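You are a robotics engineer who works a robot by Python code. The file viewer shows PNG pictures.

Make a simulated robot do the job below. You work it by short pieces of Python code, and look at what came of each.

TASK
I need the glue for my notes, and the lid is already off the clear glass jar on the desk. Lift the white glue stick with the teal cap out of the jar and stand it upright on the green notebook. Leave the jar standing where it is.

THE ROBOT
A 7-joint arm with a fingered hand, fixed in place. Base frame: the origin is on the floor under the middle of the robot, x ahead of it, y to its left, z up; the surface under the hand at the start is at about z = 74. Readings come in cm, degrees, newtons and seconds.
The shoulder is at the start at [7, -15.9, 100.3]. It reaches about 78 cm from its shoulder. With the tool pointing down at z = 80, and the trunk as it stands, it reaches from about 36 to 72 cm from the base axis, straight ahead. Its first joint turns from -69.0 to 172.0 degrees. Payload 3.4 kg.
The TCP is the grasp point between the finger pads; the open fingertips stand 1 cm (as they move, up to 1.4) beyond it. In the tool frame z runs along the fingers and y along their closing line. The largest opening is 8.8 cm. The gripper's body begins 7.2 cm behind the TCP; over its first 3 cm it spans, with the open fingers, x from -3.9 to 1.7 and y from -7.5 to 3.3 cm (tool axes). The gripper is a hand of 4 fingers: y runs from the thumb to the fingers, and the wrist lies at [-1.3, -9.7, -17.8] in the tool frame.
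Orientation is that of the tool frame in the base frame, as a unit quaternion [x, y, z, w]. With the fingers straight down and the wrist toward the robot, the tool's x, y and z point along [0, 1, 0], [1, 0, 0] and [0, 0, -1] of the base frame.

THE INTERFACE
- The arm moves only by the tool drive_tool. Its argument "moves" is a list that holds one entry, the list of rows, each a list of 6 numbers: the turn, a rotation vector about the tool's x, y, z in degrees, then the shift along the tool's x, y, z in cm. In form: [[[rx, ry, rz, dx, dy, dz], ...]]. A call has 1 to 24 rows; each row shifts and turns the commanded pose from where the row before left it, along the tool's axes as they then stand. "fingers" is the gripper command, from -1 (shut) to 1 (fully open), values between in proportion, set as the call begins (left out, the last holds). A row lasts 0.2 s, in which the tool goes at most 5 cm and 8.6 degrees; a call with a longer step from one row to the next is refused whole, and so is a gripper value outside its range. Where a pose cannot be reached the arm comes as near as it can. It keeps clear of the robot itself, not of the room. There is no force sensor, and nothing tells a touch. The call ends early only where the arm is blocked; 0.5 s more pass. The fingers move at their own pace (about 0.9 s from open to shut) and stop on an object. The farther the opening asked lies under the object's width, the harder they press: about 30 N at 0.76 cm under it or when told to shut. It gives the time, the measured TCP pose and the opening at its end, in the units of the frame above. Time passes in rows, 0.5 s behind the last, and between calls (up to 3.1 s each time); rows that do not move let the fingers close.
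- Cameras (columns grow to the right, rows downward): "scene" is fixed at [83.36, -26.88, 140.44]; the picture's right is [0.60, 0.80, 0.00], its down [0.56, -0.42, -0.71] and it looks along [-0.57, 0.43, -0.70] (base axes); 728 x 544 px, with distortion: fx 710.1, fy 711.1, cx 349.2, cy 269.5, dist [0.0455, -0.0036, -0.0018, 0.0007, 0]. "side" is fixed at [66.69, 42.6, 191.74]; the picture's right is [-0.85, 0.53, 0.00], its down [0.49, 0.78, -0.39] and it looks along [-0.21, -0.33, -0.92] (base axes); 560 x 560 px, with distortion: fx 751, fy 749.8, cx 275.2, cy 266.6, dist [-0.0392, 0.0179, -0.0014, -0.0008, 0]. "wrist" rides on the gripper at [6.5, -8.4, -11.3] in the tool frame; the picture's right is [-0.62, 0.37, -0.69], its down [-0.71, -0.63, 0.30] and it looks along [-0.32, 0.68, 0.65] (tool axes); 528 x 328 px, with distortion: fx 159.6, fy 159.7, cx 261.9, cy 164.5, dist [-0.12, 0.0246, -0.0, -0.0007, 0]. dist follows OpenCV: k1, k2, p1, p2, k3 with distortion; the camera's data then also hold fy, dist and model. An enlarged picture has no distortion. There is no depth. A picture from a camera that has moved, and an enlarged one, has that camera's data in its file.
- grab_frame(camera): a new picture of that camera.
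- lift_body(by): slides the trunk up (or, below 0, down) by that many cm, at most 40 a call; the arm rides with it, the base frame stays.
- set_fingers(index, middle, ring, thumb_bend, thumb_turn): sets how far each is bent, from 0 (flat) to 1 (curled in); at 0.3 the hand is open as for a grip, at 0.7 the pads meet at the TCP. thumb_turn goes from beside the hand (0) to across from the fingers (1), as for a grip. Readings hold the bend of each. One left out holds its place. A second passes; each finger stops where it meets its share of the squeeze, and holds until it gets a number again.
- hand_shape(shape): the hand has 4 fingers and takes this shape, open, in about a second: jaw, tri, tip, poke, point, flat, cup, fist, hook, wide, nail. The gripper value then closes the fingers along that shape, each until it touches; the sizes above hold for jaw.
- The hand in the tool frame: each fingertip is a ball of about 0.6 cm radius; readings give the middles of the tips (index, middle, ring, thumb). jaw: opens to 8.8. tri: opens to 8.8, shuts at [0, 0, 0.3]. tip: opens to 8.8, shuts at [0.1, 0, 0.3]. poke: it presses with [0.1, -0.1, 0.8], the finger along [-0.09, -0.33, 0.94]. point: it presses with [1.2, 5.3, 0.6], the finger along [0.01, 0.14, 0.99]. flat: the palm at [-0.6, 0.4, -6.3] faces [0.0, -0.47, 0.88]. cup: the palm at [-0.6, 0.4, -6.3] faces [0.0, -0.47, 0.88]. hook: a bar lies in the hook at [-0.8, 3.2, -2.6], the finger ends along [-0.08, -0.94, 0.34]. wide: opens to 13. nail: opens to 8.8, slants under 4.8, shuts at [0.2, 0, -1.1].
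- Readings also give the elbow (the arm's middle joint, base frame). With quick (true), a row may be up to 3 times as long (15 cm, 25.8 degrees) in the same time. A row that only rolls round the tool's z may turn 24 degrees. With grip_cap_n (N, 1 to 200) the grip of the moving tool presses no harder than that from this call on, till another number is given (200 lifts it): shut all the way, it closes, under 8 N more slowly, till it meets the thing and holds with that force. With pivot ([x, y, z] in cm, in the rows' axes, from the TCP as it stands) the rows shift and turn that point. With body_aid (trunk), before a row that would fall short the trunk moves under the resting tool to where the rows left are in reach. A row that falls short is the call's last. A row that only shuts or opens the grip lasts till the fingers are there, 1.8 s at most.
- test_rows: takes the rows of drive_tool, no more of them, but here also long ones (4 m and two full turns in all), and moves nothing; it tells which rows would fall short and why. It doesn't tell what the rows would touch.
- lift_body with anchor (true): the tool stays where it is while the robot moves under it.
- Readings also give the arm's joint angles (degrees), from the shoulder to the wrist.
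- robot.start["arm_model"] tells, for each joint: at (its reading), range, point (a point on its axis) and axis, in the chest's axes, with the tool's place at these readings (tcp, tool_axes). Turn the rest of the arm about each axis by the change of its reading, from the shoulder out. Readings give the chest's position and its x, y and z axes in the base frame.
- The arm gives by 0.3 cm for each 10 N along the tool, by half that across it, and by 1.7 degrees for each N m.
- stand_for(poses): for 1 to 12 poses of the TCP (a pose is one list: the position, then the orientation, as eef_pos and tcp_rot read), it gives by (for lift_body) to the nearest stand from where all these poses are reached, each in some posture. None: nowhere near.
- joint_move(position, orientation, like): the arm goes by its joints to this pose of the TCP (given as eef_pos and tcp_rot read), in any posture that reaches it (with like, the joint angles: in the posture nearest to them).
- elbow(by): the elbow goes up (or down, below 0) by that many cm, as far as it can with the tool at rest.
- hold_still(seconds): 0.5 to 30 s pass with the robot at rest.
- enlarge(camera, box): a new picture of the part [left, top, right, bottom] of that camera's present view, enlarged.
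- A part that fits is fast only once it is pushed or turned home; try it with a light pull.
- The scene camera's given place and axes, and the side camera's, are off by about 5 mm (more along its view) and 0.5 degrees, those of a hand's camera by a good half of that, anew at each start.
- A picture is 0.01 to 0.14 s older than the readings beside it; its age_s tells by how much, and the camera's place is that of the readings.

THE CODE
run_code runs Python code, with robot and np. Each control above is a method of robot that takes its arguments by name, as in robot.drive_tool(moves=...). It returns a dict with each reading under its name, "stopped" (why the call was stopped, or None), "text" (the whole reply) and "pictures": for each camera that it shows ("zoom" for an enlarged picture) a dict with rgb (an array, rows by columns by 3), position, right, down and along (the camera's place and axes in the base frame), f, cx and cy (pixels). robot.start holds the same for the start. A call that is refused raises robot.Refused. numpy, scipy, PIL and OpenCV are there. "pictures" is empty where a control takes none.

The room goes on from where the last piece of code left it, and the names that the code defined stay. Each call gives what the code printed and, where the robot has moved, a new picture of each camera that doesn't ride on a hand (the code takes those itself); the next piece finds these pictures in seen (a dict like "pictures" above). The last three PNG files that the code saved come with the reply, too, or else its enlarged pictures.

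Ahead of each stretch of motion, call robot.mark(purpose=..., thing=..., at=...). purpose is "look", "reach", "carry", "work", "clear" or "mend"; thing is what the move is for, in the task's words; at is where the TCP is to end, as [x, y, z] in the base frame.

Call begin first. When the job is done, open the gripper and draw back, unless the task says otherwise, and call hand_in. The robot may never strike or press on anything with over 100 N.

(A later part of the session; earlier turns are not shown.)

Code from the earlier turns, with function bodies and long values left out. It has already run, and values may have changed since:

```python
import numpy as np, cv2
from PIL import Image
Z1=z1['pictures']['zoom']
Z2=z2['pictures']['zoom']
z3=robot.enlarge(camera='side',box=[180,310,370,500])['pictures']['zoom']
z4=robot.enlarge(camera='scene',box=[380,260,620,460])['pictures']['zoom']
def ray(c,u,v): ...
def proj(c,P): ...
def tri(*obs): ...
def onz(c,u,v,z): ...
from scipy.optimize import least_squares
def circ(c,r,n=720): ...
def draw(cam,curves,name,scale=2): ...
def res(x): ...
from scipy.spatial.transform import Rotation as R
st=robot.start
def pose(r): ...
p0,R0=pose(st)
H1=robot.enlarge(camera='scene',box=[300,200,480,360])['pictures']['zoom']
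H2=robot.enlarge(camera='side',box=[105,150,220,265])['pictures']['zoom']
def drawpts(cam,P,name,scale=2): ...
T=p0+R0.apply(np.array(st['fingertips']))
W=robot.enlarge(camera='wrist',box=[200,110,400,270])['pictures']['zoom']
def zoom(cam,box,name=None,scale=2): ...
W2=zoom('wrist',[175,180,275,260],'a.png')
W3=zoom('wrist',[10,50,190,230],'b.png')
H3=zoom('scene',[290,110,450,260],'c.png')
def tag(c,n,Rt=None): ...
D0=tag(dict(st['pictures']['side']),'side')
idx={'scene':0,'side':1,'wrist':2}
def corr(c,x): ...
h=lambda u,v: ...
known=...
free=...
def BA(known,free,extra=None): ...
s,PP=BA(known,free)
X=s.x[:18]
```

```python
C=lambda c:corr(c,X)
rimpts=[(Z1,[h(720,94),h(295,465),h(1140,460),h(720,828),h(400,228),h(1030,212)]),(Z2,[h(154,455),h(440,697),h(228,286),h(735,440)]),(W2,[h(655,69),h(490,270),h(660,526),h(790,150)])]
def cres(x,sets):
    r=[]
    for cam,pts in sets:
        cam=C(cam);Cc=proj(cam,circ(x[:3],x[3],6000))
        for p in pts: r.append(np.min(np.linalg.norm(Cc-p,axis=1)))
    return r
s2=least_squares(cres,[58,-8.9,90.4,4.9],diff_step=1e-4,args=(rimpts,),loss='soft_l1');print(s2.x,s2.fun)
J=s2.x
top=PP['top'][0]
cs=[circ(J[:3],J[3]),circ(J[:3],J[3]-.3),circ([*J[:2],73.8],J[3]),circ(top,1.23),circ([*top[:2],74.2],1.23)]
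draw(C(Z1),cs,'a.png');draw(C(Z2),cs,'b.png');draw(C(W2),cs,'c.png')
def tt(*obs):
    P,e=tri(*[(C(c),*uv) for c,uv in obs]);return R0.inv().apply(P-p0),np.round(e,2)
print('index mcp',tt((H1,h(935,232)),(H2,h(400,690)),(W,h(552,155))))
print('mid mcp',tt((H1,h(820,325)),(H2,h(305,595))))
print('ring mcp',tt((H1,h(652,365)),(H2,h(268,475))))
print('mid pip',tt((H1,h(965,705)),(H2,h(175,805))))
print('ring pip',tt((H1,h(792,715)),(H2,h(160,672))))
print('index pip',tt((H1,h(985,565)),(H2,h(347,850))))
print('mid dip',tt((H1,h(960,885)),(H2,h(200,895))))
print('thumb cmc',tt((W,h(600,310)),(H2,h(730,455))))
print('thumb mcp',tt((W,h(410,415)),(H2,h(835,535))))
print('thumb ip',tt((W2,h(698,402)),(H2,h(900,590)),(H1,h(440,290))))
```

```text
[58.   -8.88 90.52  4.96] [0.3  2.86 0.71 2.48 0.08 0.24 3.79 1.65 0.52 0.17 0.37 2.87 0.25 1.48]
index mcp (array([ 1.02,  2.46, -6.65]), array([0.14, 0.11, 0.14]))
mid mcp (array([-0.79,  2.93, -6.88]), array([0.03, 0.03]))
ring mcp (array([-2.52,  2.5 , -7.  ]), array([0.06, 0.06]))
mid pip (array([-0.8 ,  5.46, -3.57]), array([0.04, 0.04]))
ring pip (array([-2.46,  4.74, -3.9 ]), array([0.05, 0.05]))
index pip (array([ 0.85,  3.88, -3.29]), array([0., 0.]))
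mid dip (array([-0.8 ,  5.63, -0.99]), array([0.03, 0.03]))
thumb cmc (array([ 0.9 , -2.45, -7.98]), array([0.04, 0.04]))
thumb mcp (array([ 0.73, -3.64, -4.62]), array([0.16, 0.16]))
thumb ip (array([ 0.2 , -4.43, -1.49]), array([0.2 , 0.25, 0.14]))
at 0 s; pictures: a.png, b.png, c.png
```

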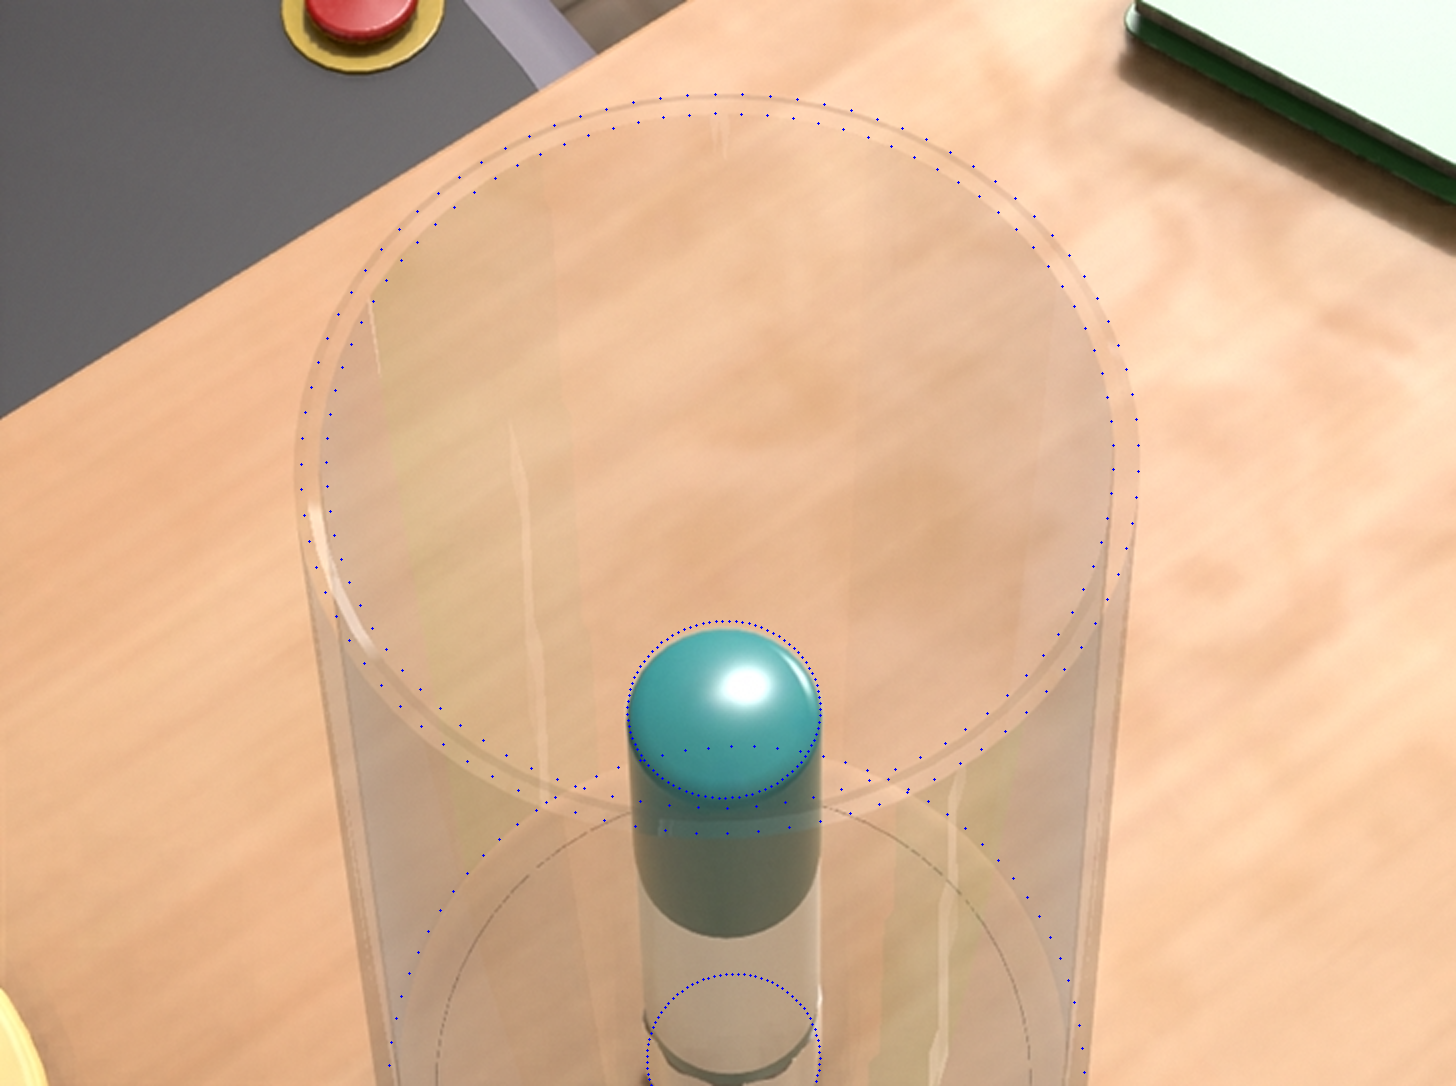

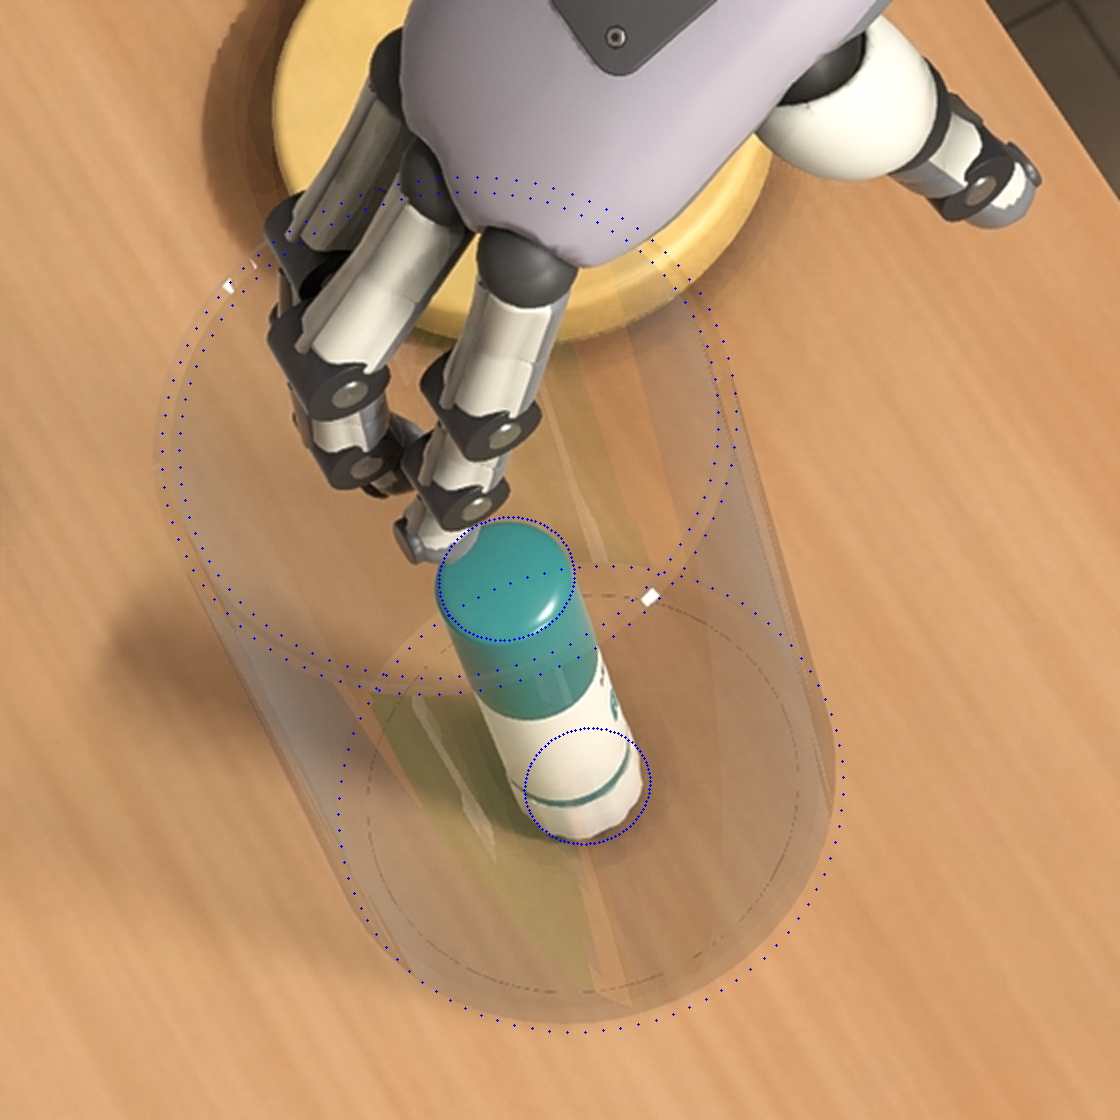

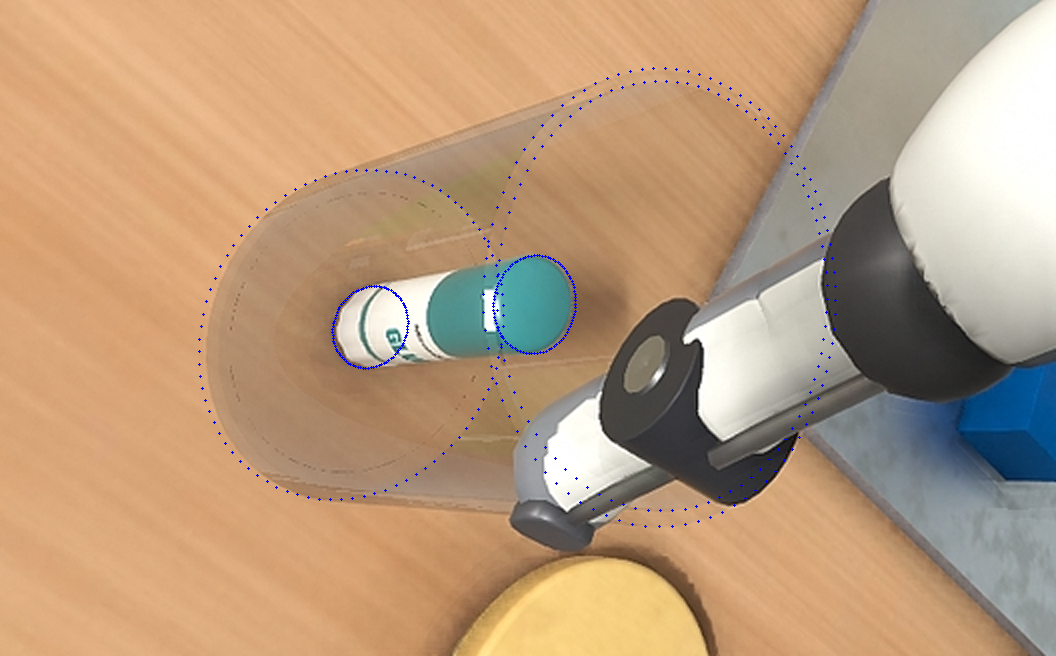

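```python
robot.mark(purpose='reach',thing='white glue stick with the teal cap',at=[58.0,-8.9,83.4])
r=robot.hand_shape(shape='tip');print(r['text'])
A1=tag(zoom('scene',[300,200,480,360],'a.png'),'scene')
A2=tag(zoom('side',[105,150,220,265],'b.png'),'side')
A3=tag(zoom('wrist',[200,110,400,270],'c.png'),'wrist',R0)
```

```text
clock: 0.9
eef_pos: [54.75, -2.17, 102.28]
tcp_rot: [0.707, 0.707, 0.0, -0.001]
grip_width: 8.81
shape: tip
bend: [0.31, 0.9, 0.92, 0.33, 0.97]
fingertips: [[-0.05, 4.88, 0.21], [-0.78, -0.27, -3.59], [-2.11, -0.57, -4.07], [-0.07, -4.96, 0.08]]
joint angles: [156.2, 9.0, 33.2, 89.3, -47.8, -46.9, 47.5]
elbow: [20.39, -18.77, 124.91]
trunk travel left (down, up): [-62.5, 21.5]
chest position: [-0.02, -0.07, 100.31]
chest axes: [[1.0, 0.0, -0.0005], [0.0, 1.0, 0.0007], [0.0005, -0.0007, 1.0]]
at 1 s; pictures: scene, side, a.png, b.png, c.png
```

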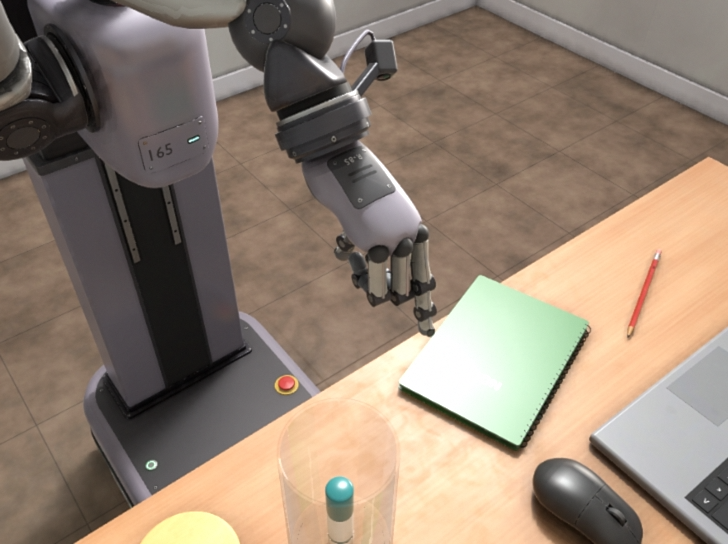

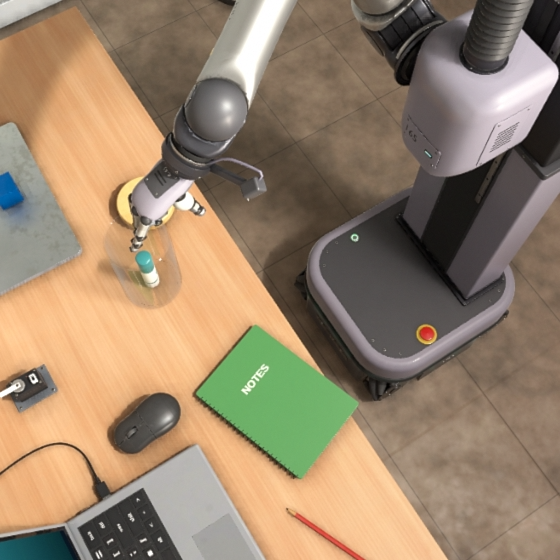

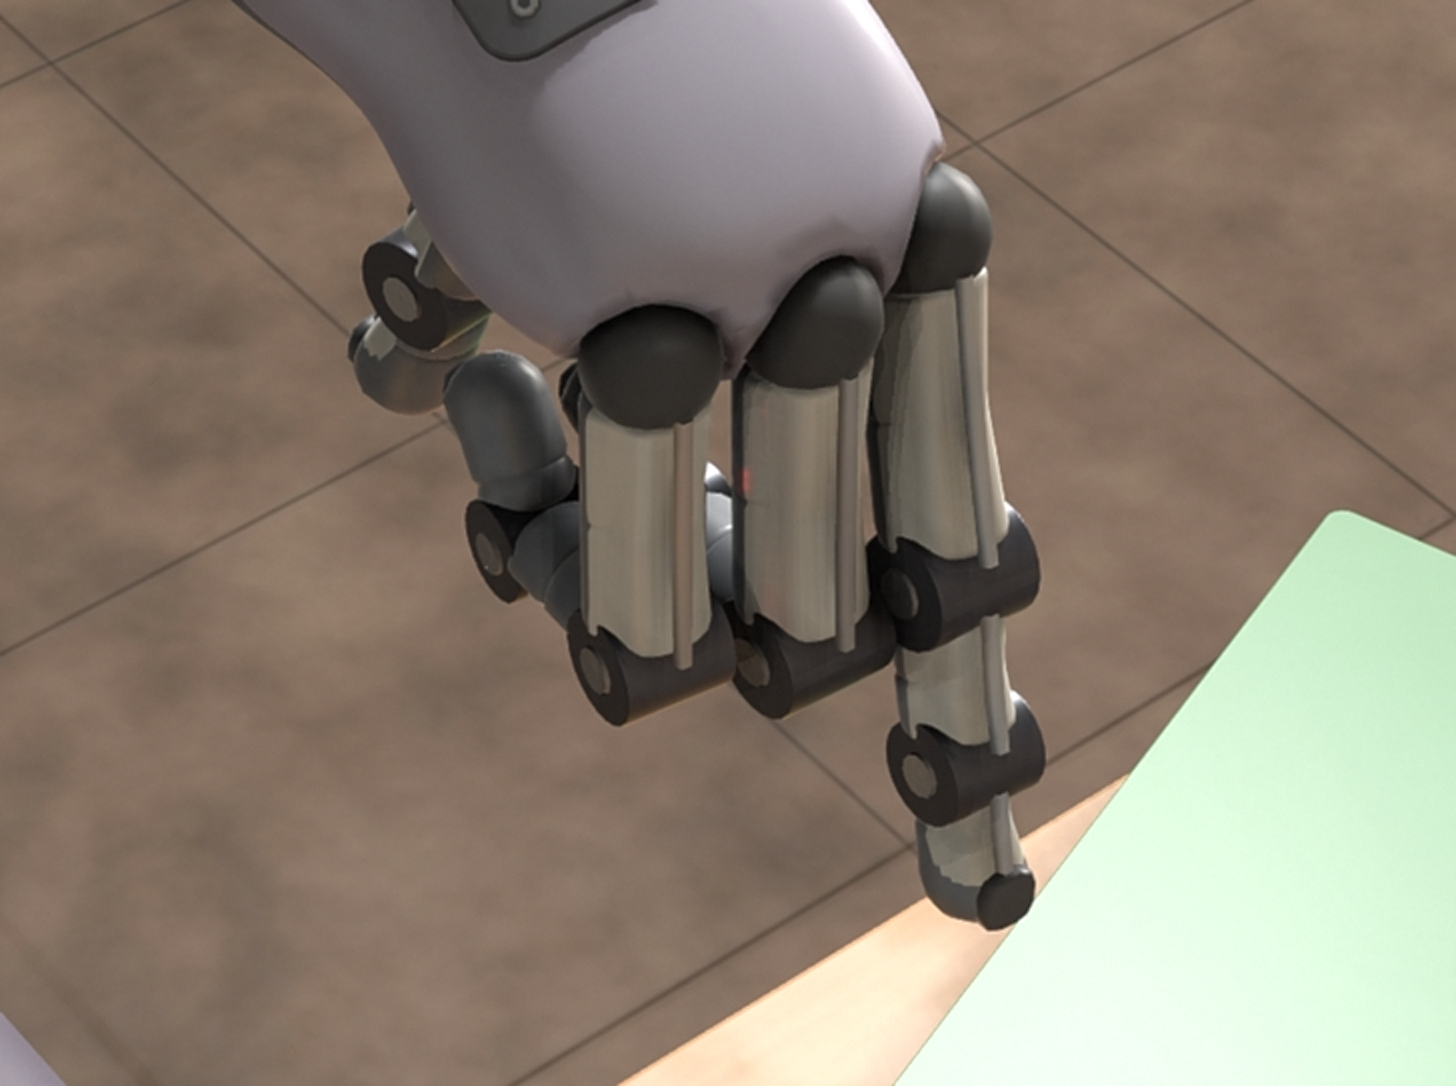

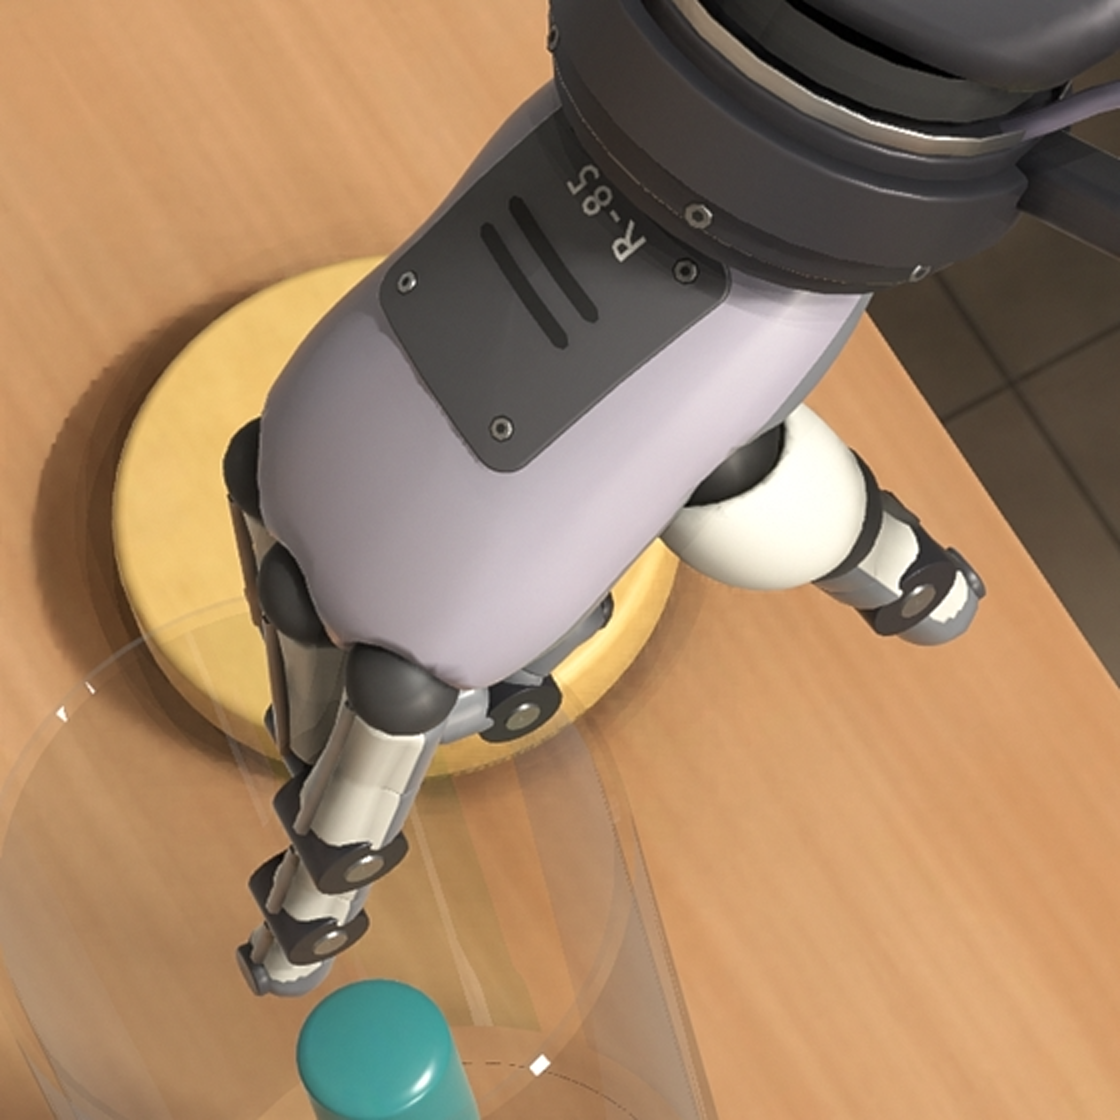

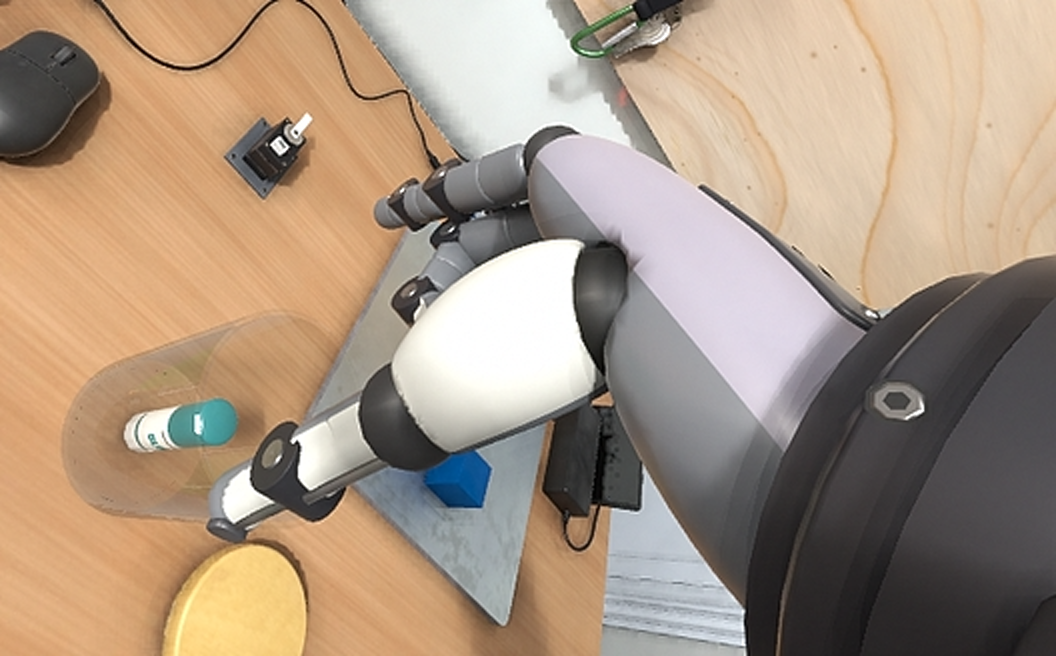

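```python
p1,R1=pose(r)
def tt(*obs,p=None,Rr=None):
    P,e=tri(*[(C(c),*uv) for c,uv in obs]);return (Rr or R1).inv().apply(P-(p1 if p is None else p)),np.round(e,2)
def onx(c,uv,x,ax=0):
    o,d=ray(C(c),*uv);o=R1.inv().apply(o-p1);d=R1.inv().apply(d);return o+d*(x-o[ax])/d[ax]
print('mid dip hub+',tt((A2,h(522,715)),(A3,h(409,293))))
print('idx pip hub+',tt((A2,h(365,866)),(A3,h(441,172))))
print('idx dip hub+',tt((A2,h(330,940)),(A3,h(401,192))))
print('mid pip hub-',onx(A1,h(750,662),-1.45))
print('ring pip hub-',onx(A1,h(593,670),-3.0),onx(A1,h(593,670),-3.15))
print('ring dip hub-',onx(A1,h(487,552),-2.85))
print('idx pip hub-',onx(A1,h(900,593),-0.1))
print('idx tip',onx(A1,h(968,872),-0.05),'ring tip',onx(A1,h(497,402),-2.11))
# project candidate jar wall (r=4.67 about tool axis) at several heights
def toolcirc(cx,cy,z,rr,p,Rr):
    return p+Rr.apply(circ([cx,cy,z],rr))
cs=[toolcirc(0,0,z,4.67,p1,R1) for z in(-7.1,)]
draw(C(A1),cs,'a.png');draw(C(A2),cs,'b.png');draw(C(A3),cs,'c.png')
```

```text
mid dip hub+ (array([-0.33,  0.87, -1.99]), array([0.01, 0.01]))
idx pip hub+ (array([ 1.08,  3.8 , -3.04]), array([0., 0.]))
idx dip hub+ (array([ 0.72,  4.53, -0.94]), array([0.01, 0.01]))
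mid pip hub- [-1.45  2.92 -2.43]
ring pip hub- [-3.    2.25 -2.74] [-3.15  2.43 -2.99]
ring dip hub- [-2.85  0.26 -2.76]
idx pip hub- [-0.1   3.66 -3.22]
idx tip [-0.05  5.   -0.03] ring tip [-2.11 -0.54 -3.91]
at 1 s; pictures: a.png, b.png, c.png
```

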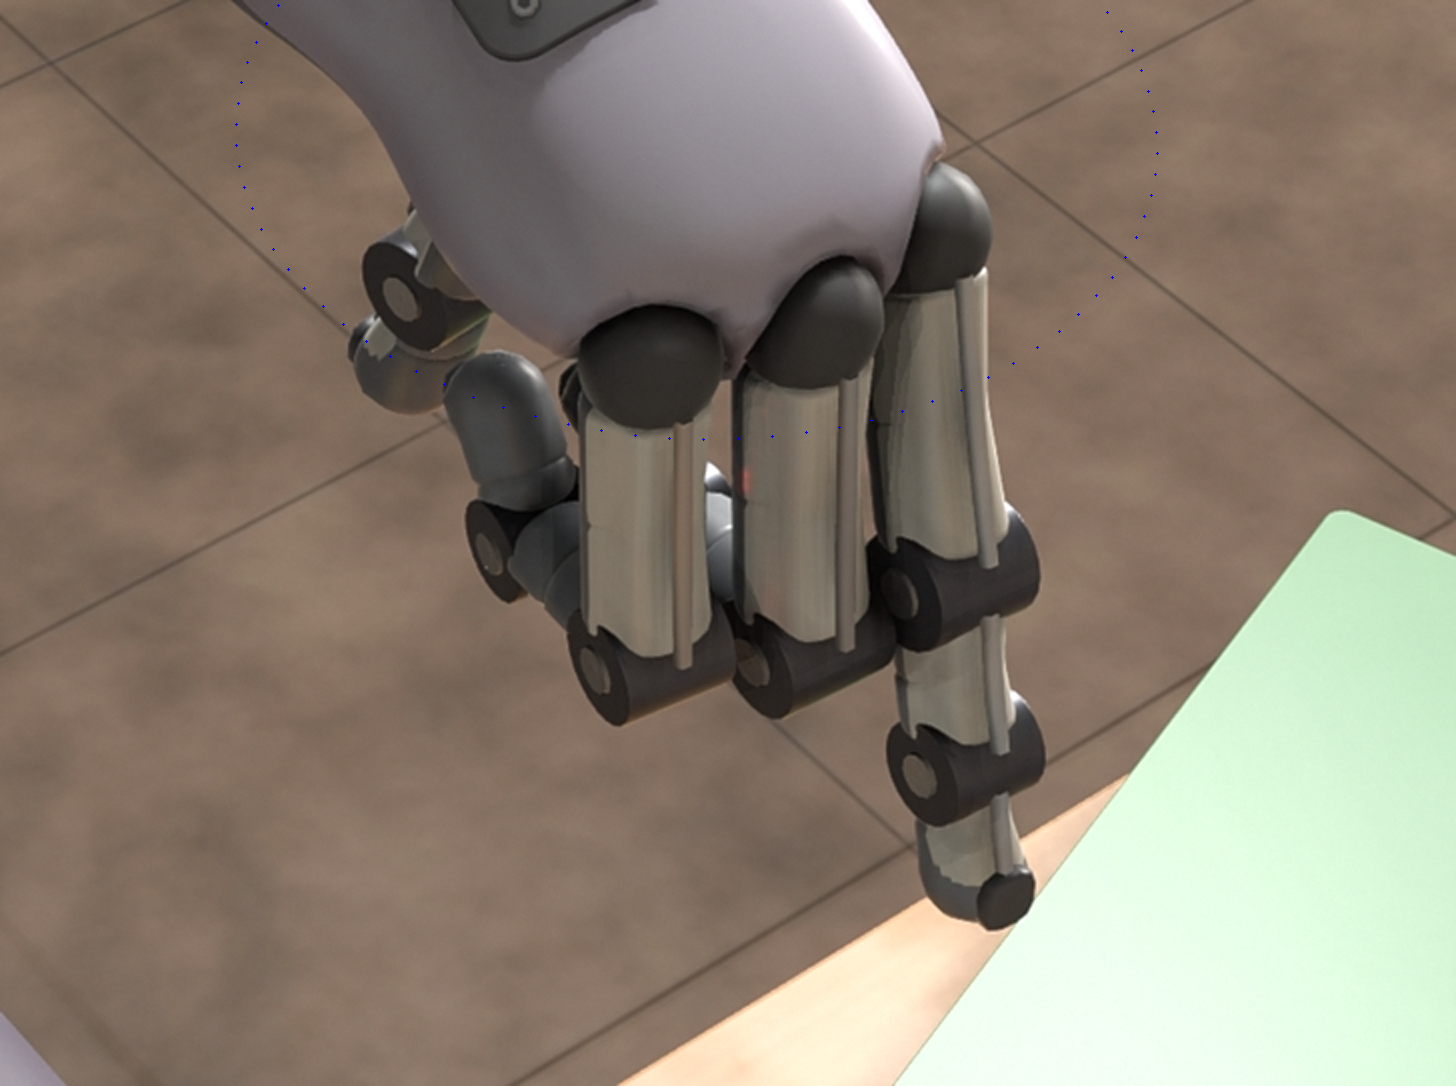

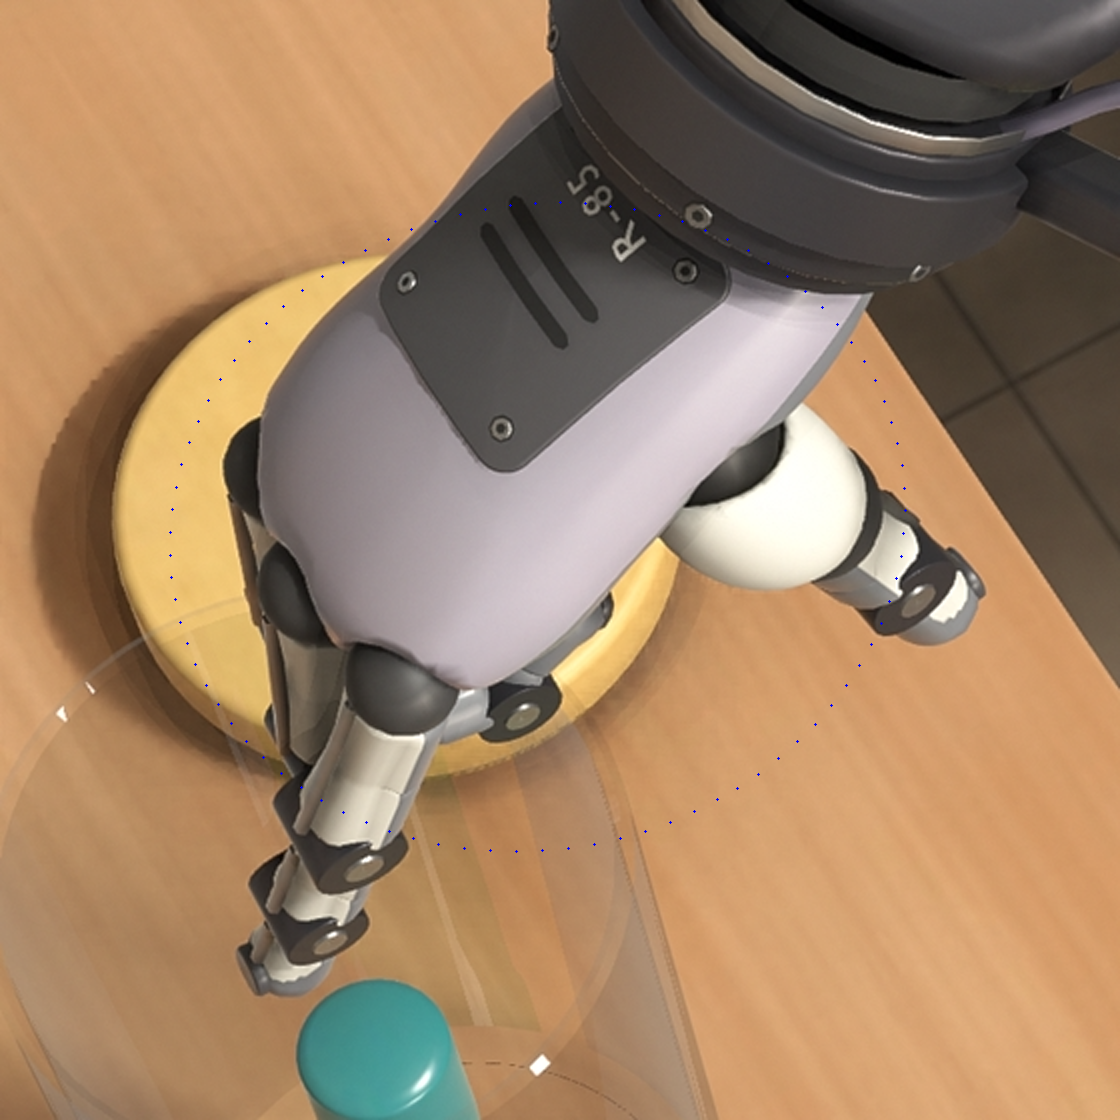

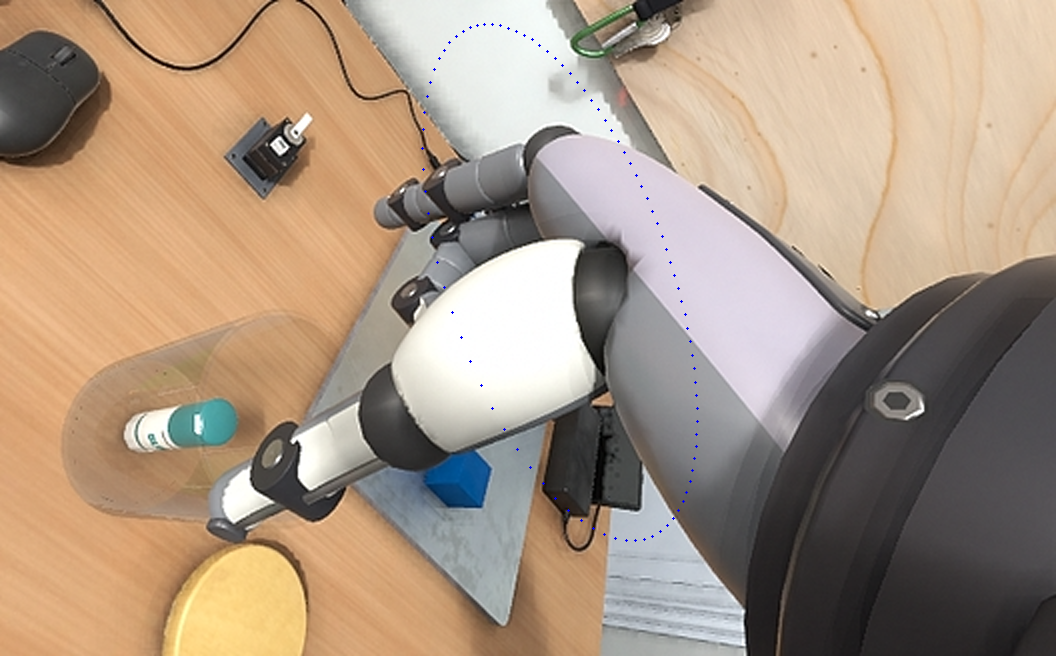

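```python
from scipy.spatial.transform import Slerp
def rows_from(p,Rr,poses):
    rows=[]
    for q,Q in poses:
        rows.append([*map(float,np.degrees((Rr.inv()*Q).as_rotvec())),*map(float,Rr.inv().apply(np.array(q)-p))]);p,Rr=np.array(q),Q
    return rows
def bez(P,t):
    P=[np.array(a,float) for a in P]
    while len(P)>1: P=[(1-t)*a+t*b for a,b in zip(P[:-1],P[1:])]
    return P[0]
def ease(t): return t*t*(3-2*t)
def path(P,Ra,Rb,n):
    sl=Slerp([0,1],R.concatenate([Ra,Rb]))
    return [(bez(P,ease(k/n)),sl(ease(k/n))) for k in range(1,n+1)]
Rd=R.from_quat([2**-.5,2**-.5,0,0])
Rg=R.from_euler('x',-3.5,degrees=True)*Rd
hov=np.array([58.0,-8.9,92.5])
rows=rows_from(p1,R1,path([p1,[58,-8.9,98],hov],R1,Rg,7))
chk=rows+rows_from(hov,Rg,[([58,-8.9,83.4],Rg),([58,-8.9,103],Rg),([51.3,19,90],Rg),([51.3,19,84],Rg)])
print(robot.test_rows(moves=[chk])['text'])
```

```text
every row is in reach
fingertips at the last pose, as now bent (base frame): [[56.2, 19.0, 83.7], [51.0, 18.4, 87.6], [50.7, 17.1, 88.2], [46.3, 19.0, 83.8]]
at 1 s; pictures: scene, side
```

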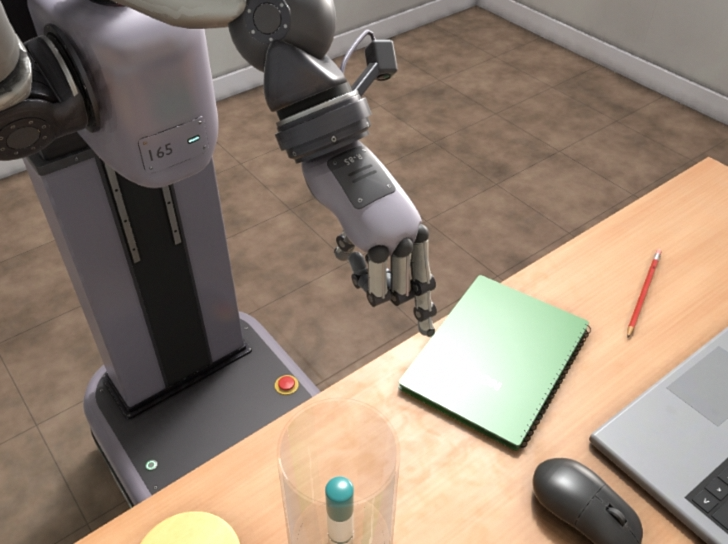

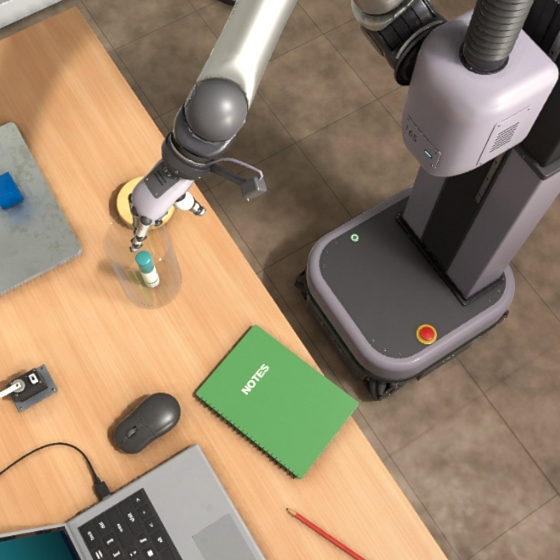

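```python
robot.mark(purpose='reach',thing='white glue stick with the teal cap',at=[58.0,-8.9,83.4])
r=robot.drive_tool(moves=[rows],fingers=-0.16);print(r['text'])
p2,R2=pose(r)
B1=tag(zoom('scene',[250,330,430,520],'a.png'),'scene')
B2=tag(zoom('side',[90,170,220,310],'b.png'),'side')
B3=tag(zoom('wrist',[165,125,345,265],'c.png'),'wrist',R2)
```

```text
clock: 3.6
eef_pos: [58.08, -8.89, 92.45]
tcp_rot: [0.706, 0.708, -0.021, 0.021]
grip_width: 3.67
shape: tip
bend: [0.53, 0.93, 0.95, 0.54, 1.0]
fingertips: [[0.02, 2.42, 0.32], [-0.75, -0.33, -3.99], [-2.03, -0.52, -4.66], [0.01, -2.5, 0.22]]
joint angles: [148.5, 9.8, 21.8, 94.1, -56.8, -32.1, 49.4]
elbow: [24.33, -19.73, 122.63]
joints allow a turn about the tool's z of: [60.0, -110.0]
trunk travel left (down, up): [-62.5, 21.5]
chest position: [-0.0, -0.08, 100.28]
chest axes: [[1.0, 0.0, -0.0007], [0.0, 1.0, 0.0008], [0.0007, -0.0008, 1.0]]
at 4 s; pictures: scene, side, a.png, b.png, c.png
```

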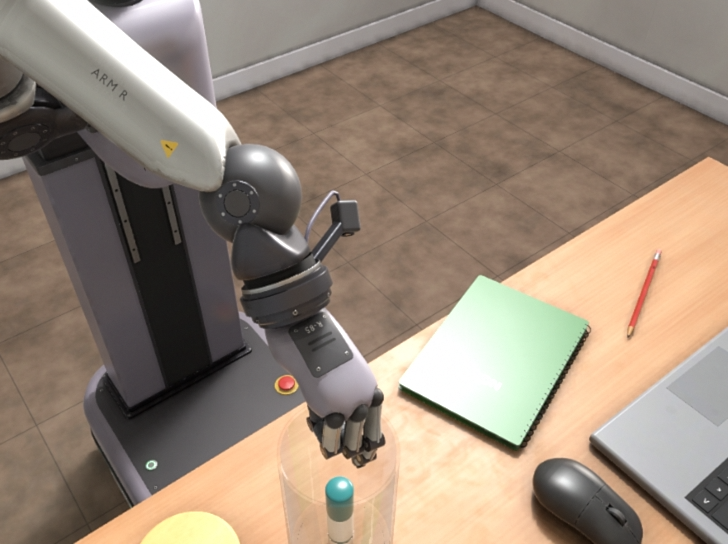

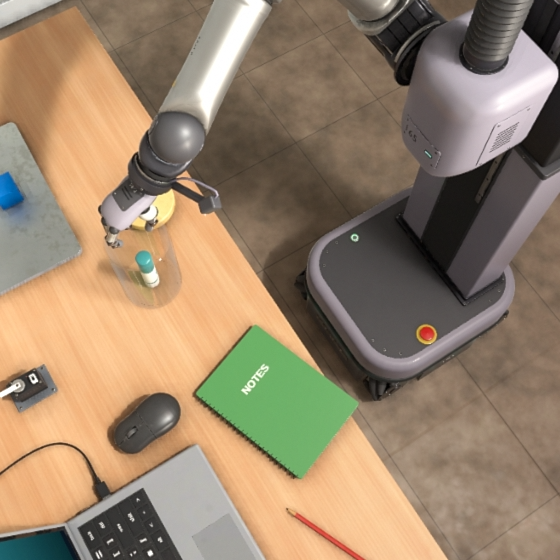

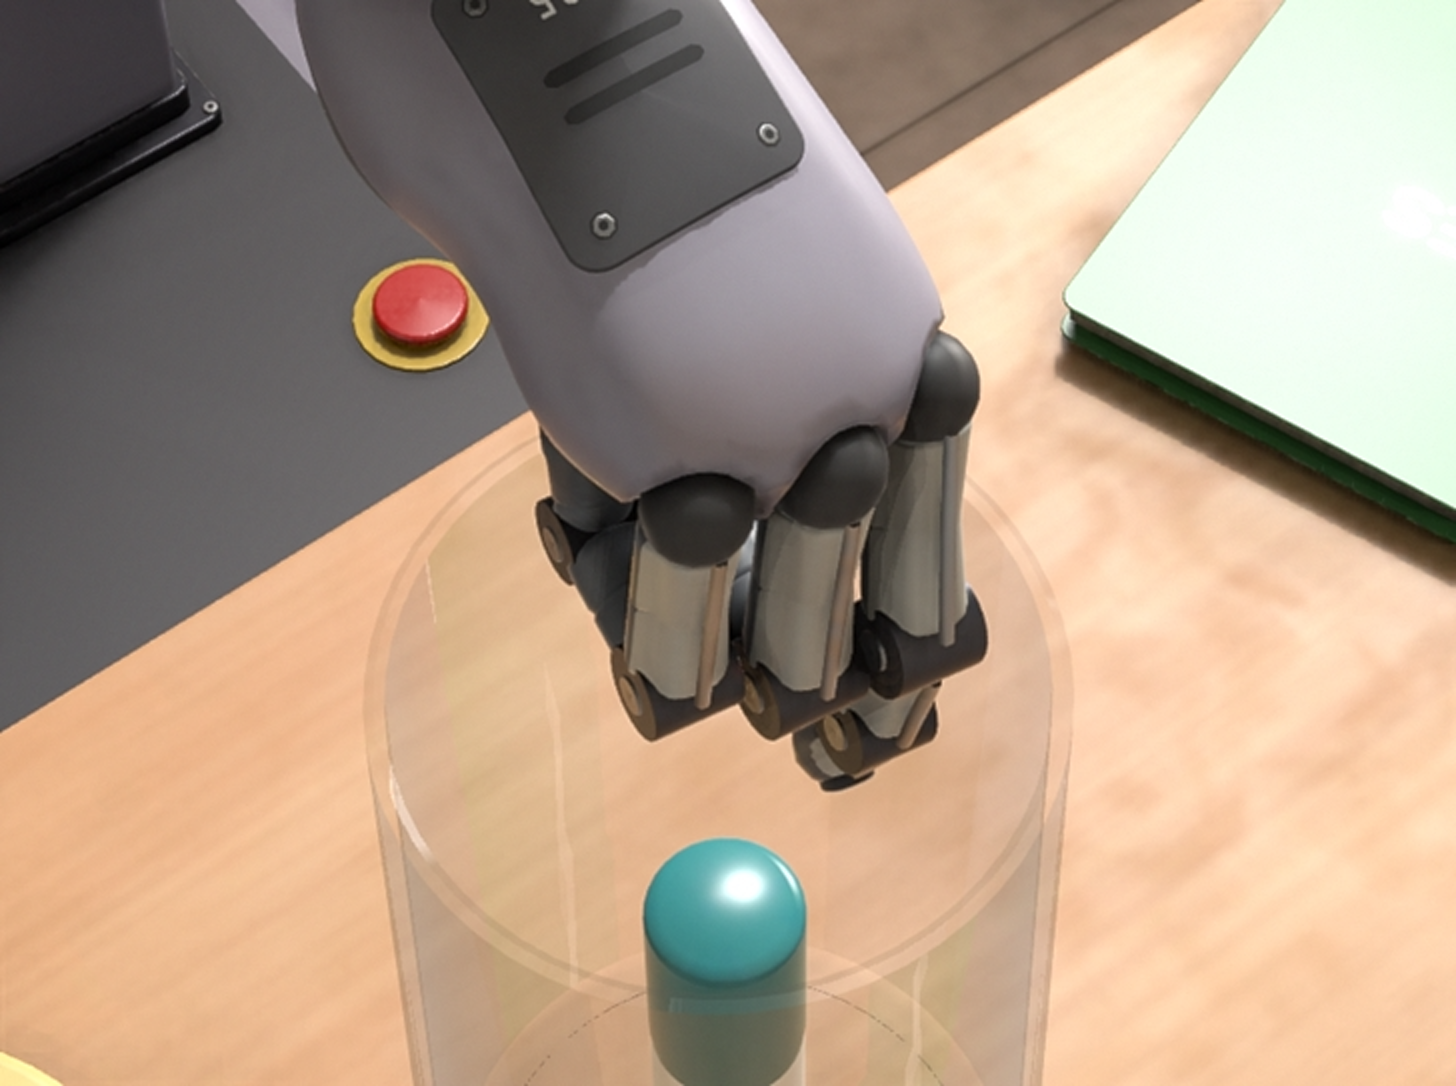

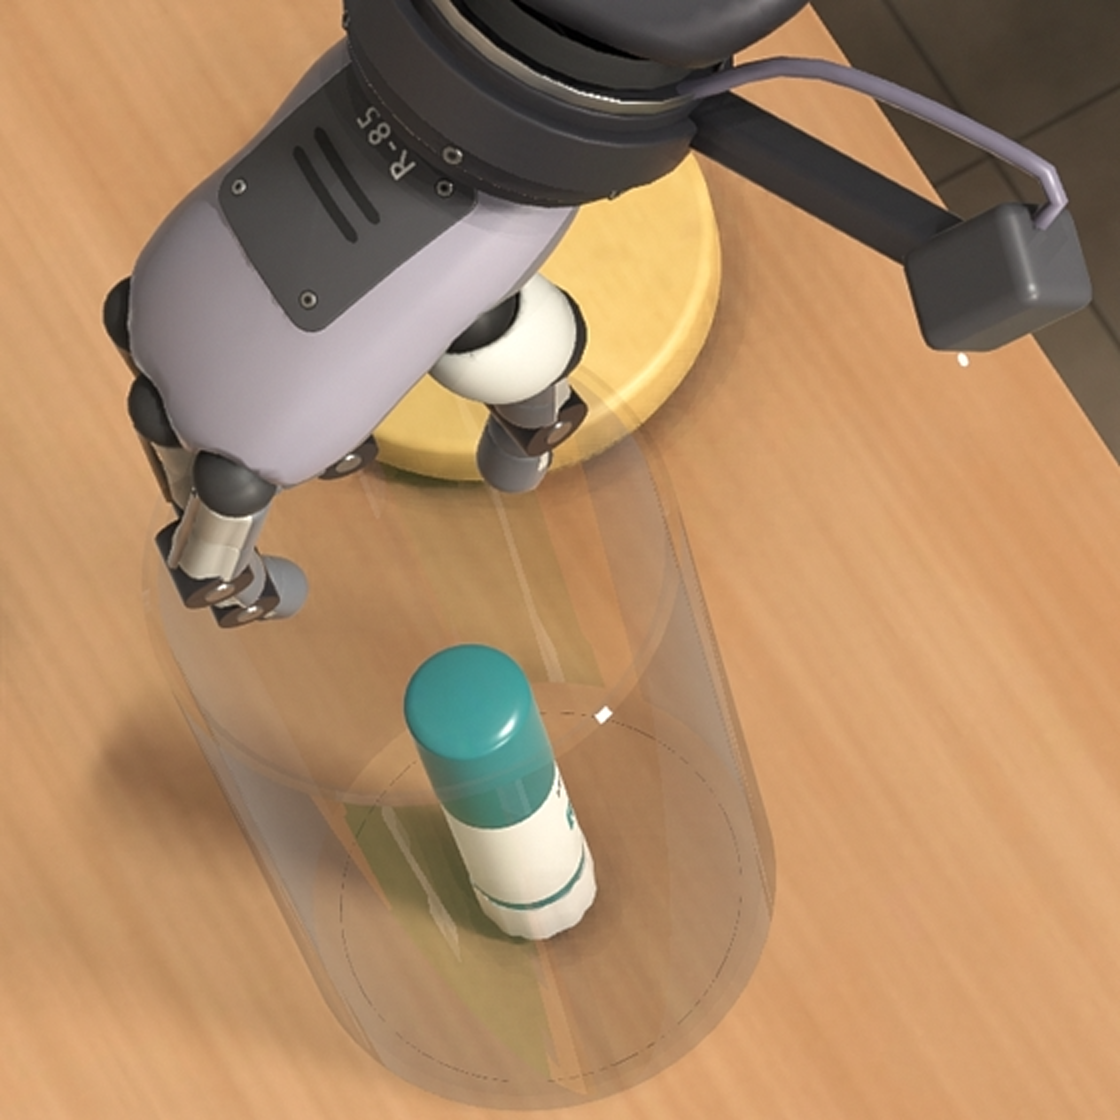

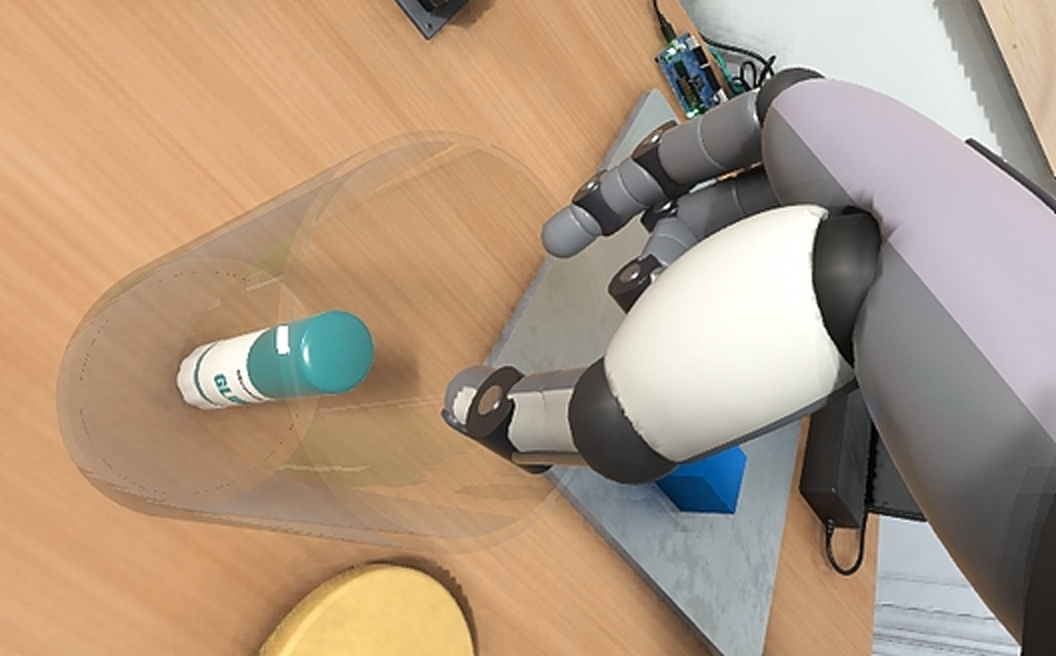

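```python
T2=p2+R2.apply(np.array(r['fingertips']))
sT={n:R0.inv().apply(PP[n][0]-p0) for n in('s1','s2','s3','s4')}
print('screws pred',[ (2*proj(C(c),p2+R2.apply(sT[n]))[0]+.5) for c in (B1,B2) for n in('s1','s2')],'seen (603,224) (768,132) (239,186) (308,299)')
print('tips pred',2*proj(C(B1),T2[[0]])+.5,2*proj(C(B2),T2[[0,3]])+.5,2*proj(C(B3),T2[[0,3]])+.5)
known2=known+[(B2,h(277,587),T2[0],3),(B2,h(513,460),T2[3],3),(B3,h(564,235),T2[0],1.5),(B3,h(474,395),T2[3],3),(B1,h(828,752),T2[0],4)]
free2=dict(free);free2['top']=free['top']+[(B3,h(338,351),1.5)]
free2['s1b']=[(B1,h(603,224),1),(B2,h(239,186),1)];free2['s2b']=[(B1,h(768,132),1),(B2,h(308,299),1)]
s,PP2=BA(known2,free2);X=s.x[:18];print(X.reshape(3,6))
for n in('top','n1','n2','n3','n4'): print(n,PP2[n])
for n in('s1','s2'): print(R0.inv().apply(PP2[n][0]-p0),R2.inv().apply(PP2[n+'b'][0]-p2))
rimpts2=rimpts+[(B3,[h(440,130),h(284,300),h(440,551),h(330,175),h(545,190)])]
s2=least_squares(cres,J,diff_step=1e-4,args=(rimpts2,),loss='soft_l1');print('rim',s2.x,s2.fun);J=s2.x
p1,R1=p2,R2
print('idx pip hub+',tt((B2,h(218,590)),(B3,h(650,143))))
print('idx dip hub+',tt((B2,h(250,612)),(B3,h(589,189))))
print('mid dip hub+',tt((B2,h(350,461)),(B3,h(628,277))))
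print('th ip hub+',tt((B2,h(559,428)),(B3,h(490,401))))
print('th mcp',tt((B2,h(535,345)),(B3,h(625,425))))
print('th cmc',tt((B2,h(478,312)),(B3,h(840,280))))
print('ring pip hub-',onx(B1,h(630,695),-3.05),'mid',onx(B1,h(755,692),-1.45))
top=PP2['top'][0]
cs=[circ(J[:3],J[3]),circ(J[:3],J[3]-.3),circ(top,1.23),circ([*top[:2],74.45],1.23)]
draw(C(B3),cs,'c.png')
```

```text
screws pred [array([600.45, 233.45]), array([765.  , 141.25]), array([239.02, 185.03]), array([308.98, 297.29])] seen (603,224) (768,132) (239,186) (308,299)
tips pred [[829.75 746.03]] [[280.96 587.62]
 [516.51 456.26]] [[560.14 232.14]
 [472.8  396.83]]
[[-0.11  0.18  0.78 -0.02  0.28 -0.16]
 [-0.28  0.04 -0.38 -0.1   0.22 -0.19]
 [-0.07 -0.23 -0.11  0.1   0.17 -0.19]]
top (array([57.94, -8.9 , 84.17]), array([0.07, 0.08, 0.14]))
n1 (array([47.52,  6.96, 75.04]), array([0.12, 0.11, 0.26]))
n2 (array([61.59, 11.98, 75.1 ]), array([0.12, 0.12, 0.22]))
n3 (array([54.66, 31.81, 74.96]), array([0.16, 0.2 , 0.27]))
n4 (array([40.5 , 26.97, 74.89]), array([0.18, 0.2 , 0.32]))
[-2.29  0.1  -9.81] [-2.24  0.08 -9.93]
[ 0.16  0.09 -9.82] [ 0.22  0.09 -9.95]
rim [57.96 -8.87 90.54  4.94] [0.21 2.52 1.98 1.38 0.49 0.48 3.17 1.94 0.82 1.4  0.49 2.02 0.58 1.36 3.3  5.33 0.88 2.73 3.49]
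idx pip hub+ (array([ 0.84,  3.5 , -2.76]), array([0.03, 0.03]))
idx dip hub+ (array([ 0.57,  3.11, -0.73]), array([0.06, 0.06]))
mid dip hub+ (array([-0.23,  0.3 , -2.56]), array([0.03, 0.03]))
th ip hub+ (array([ 0.74, -3.3 , -1.62]), array([0.02, 0.02]))
th mcp (array([ 0.17, -3.48, -4.26]), array([0.15, 0.15]))
th cmc (array([ 0.97, -2.45, -8.02]), array([0.04, 0.04]))
ring pip hub- [-3.05  1.98 -3.14] mid [-1.45  2.52 -2.46]
at 4 s; pictures: c.png
```

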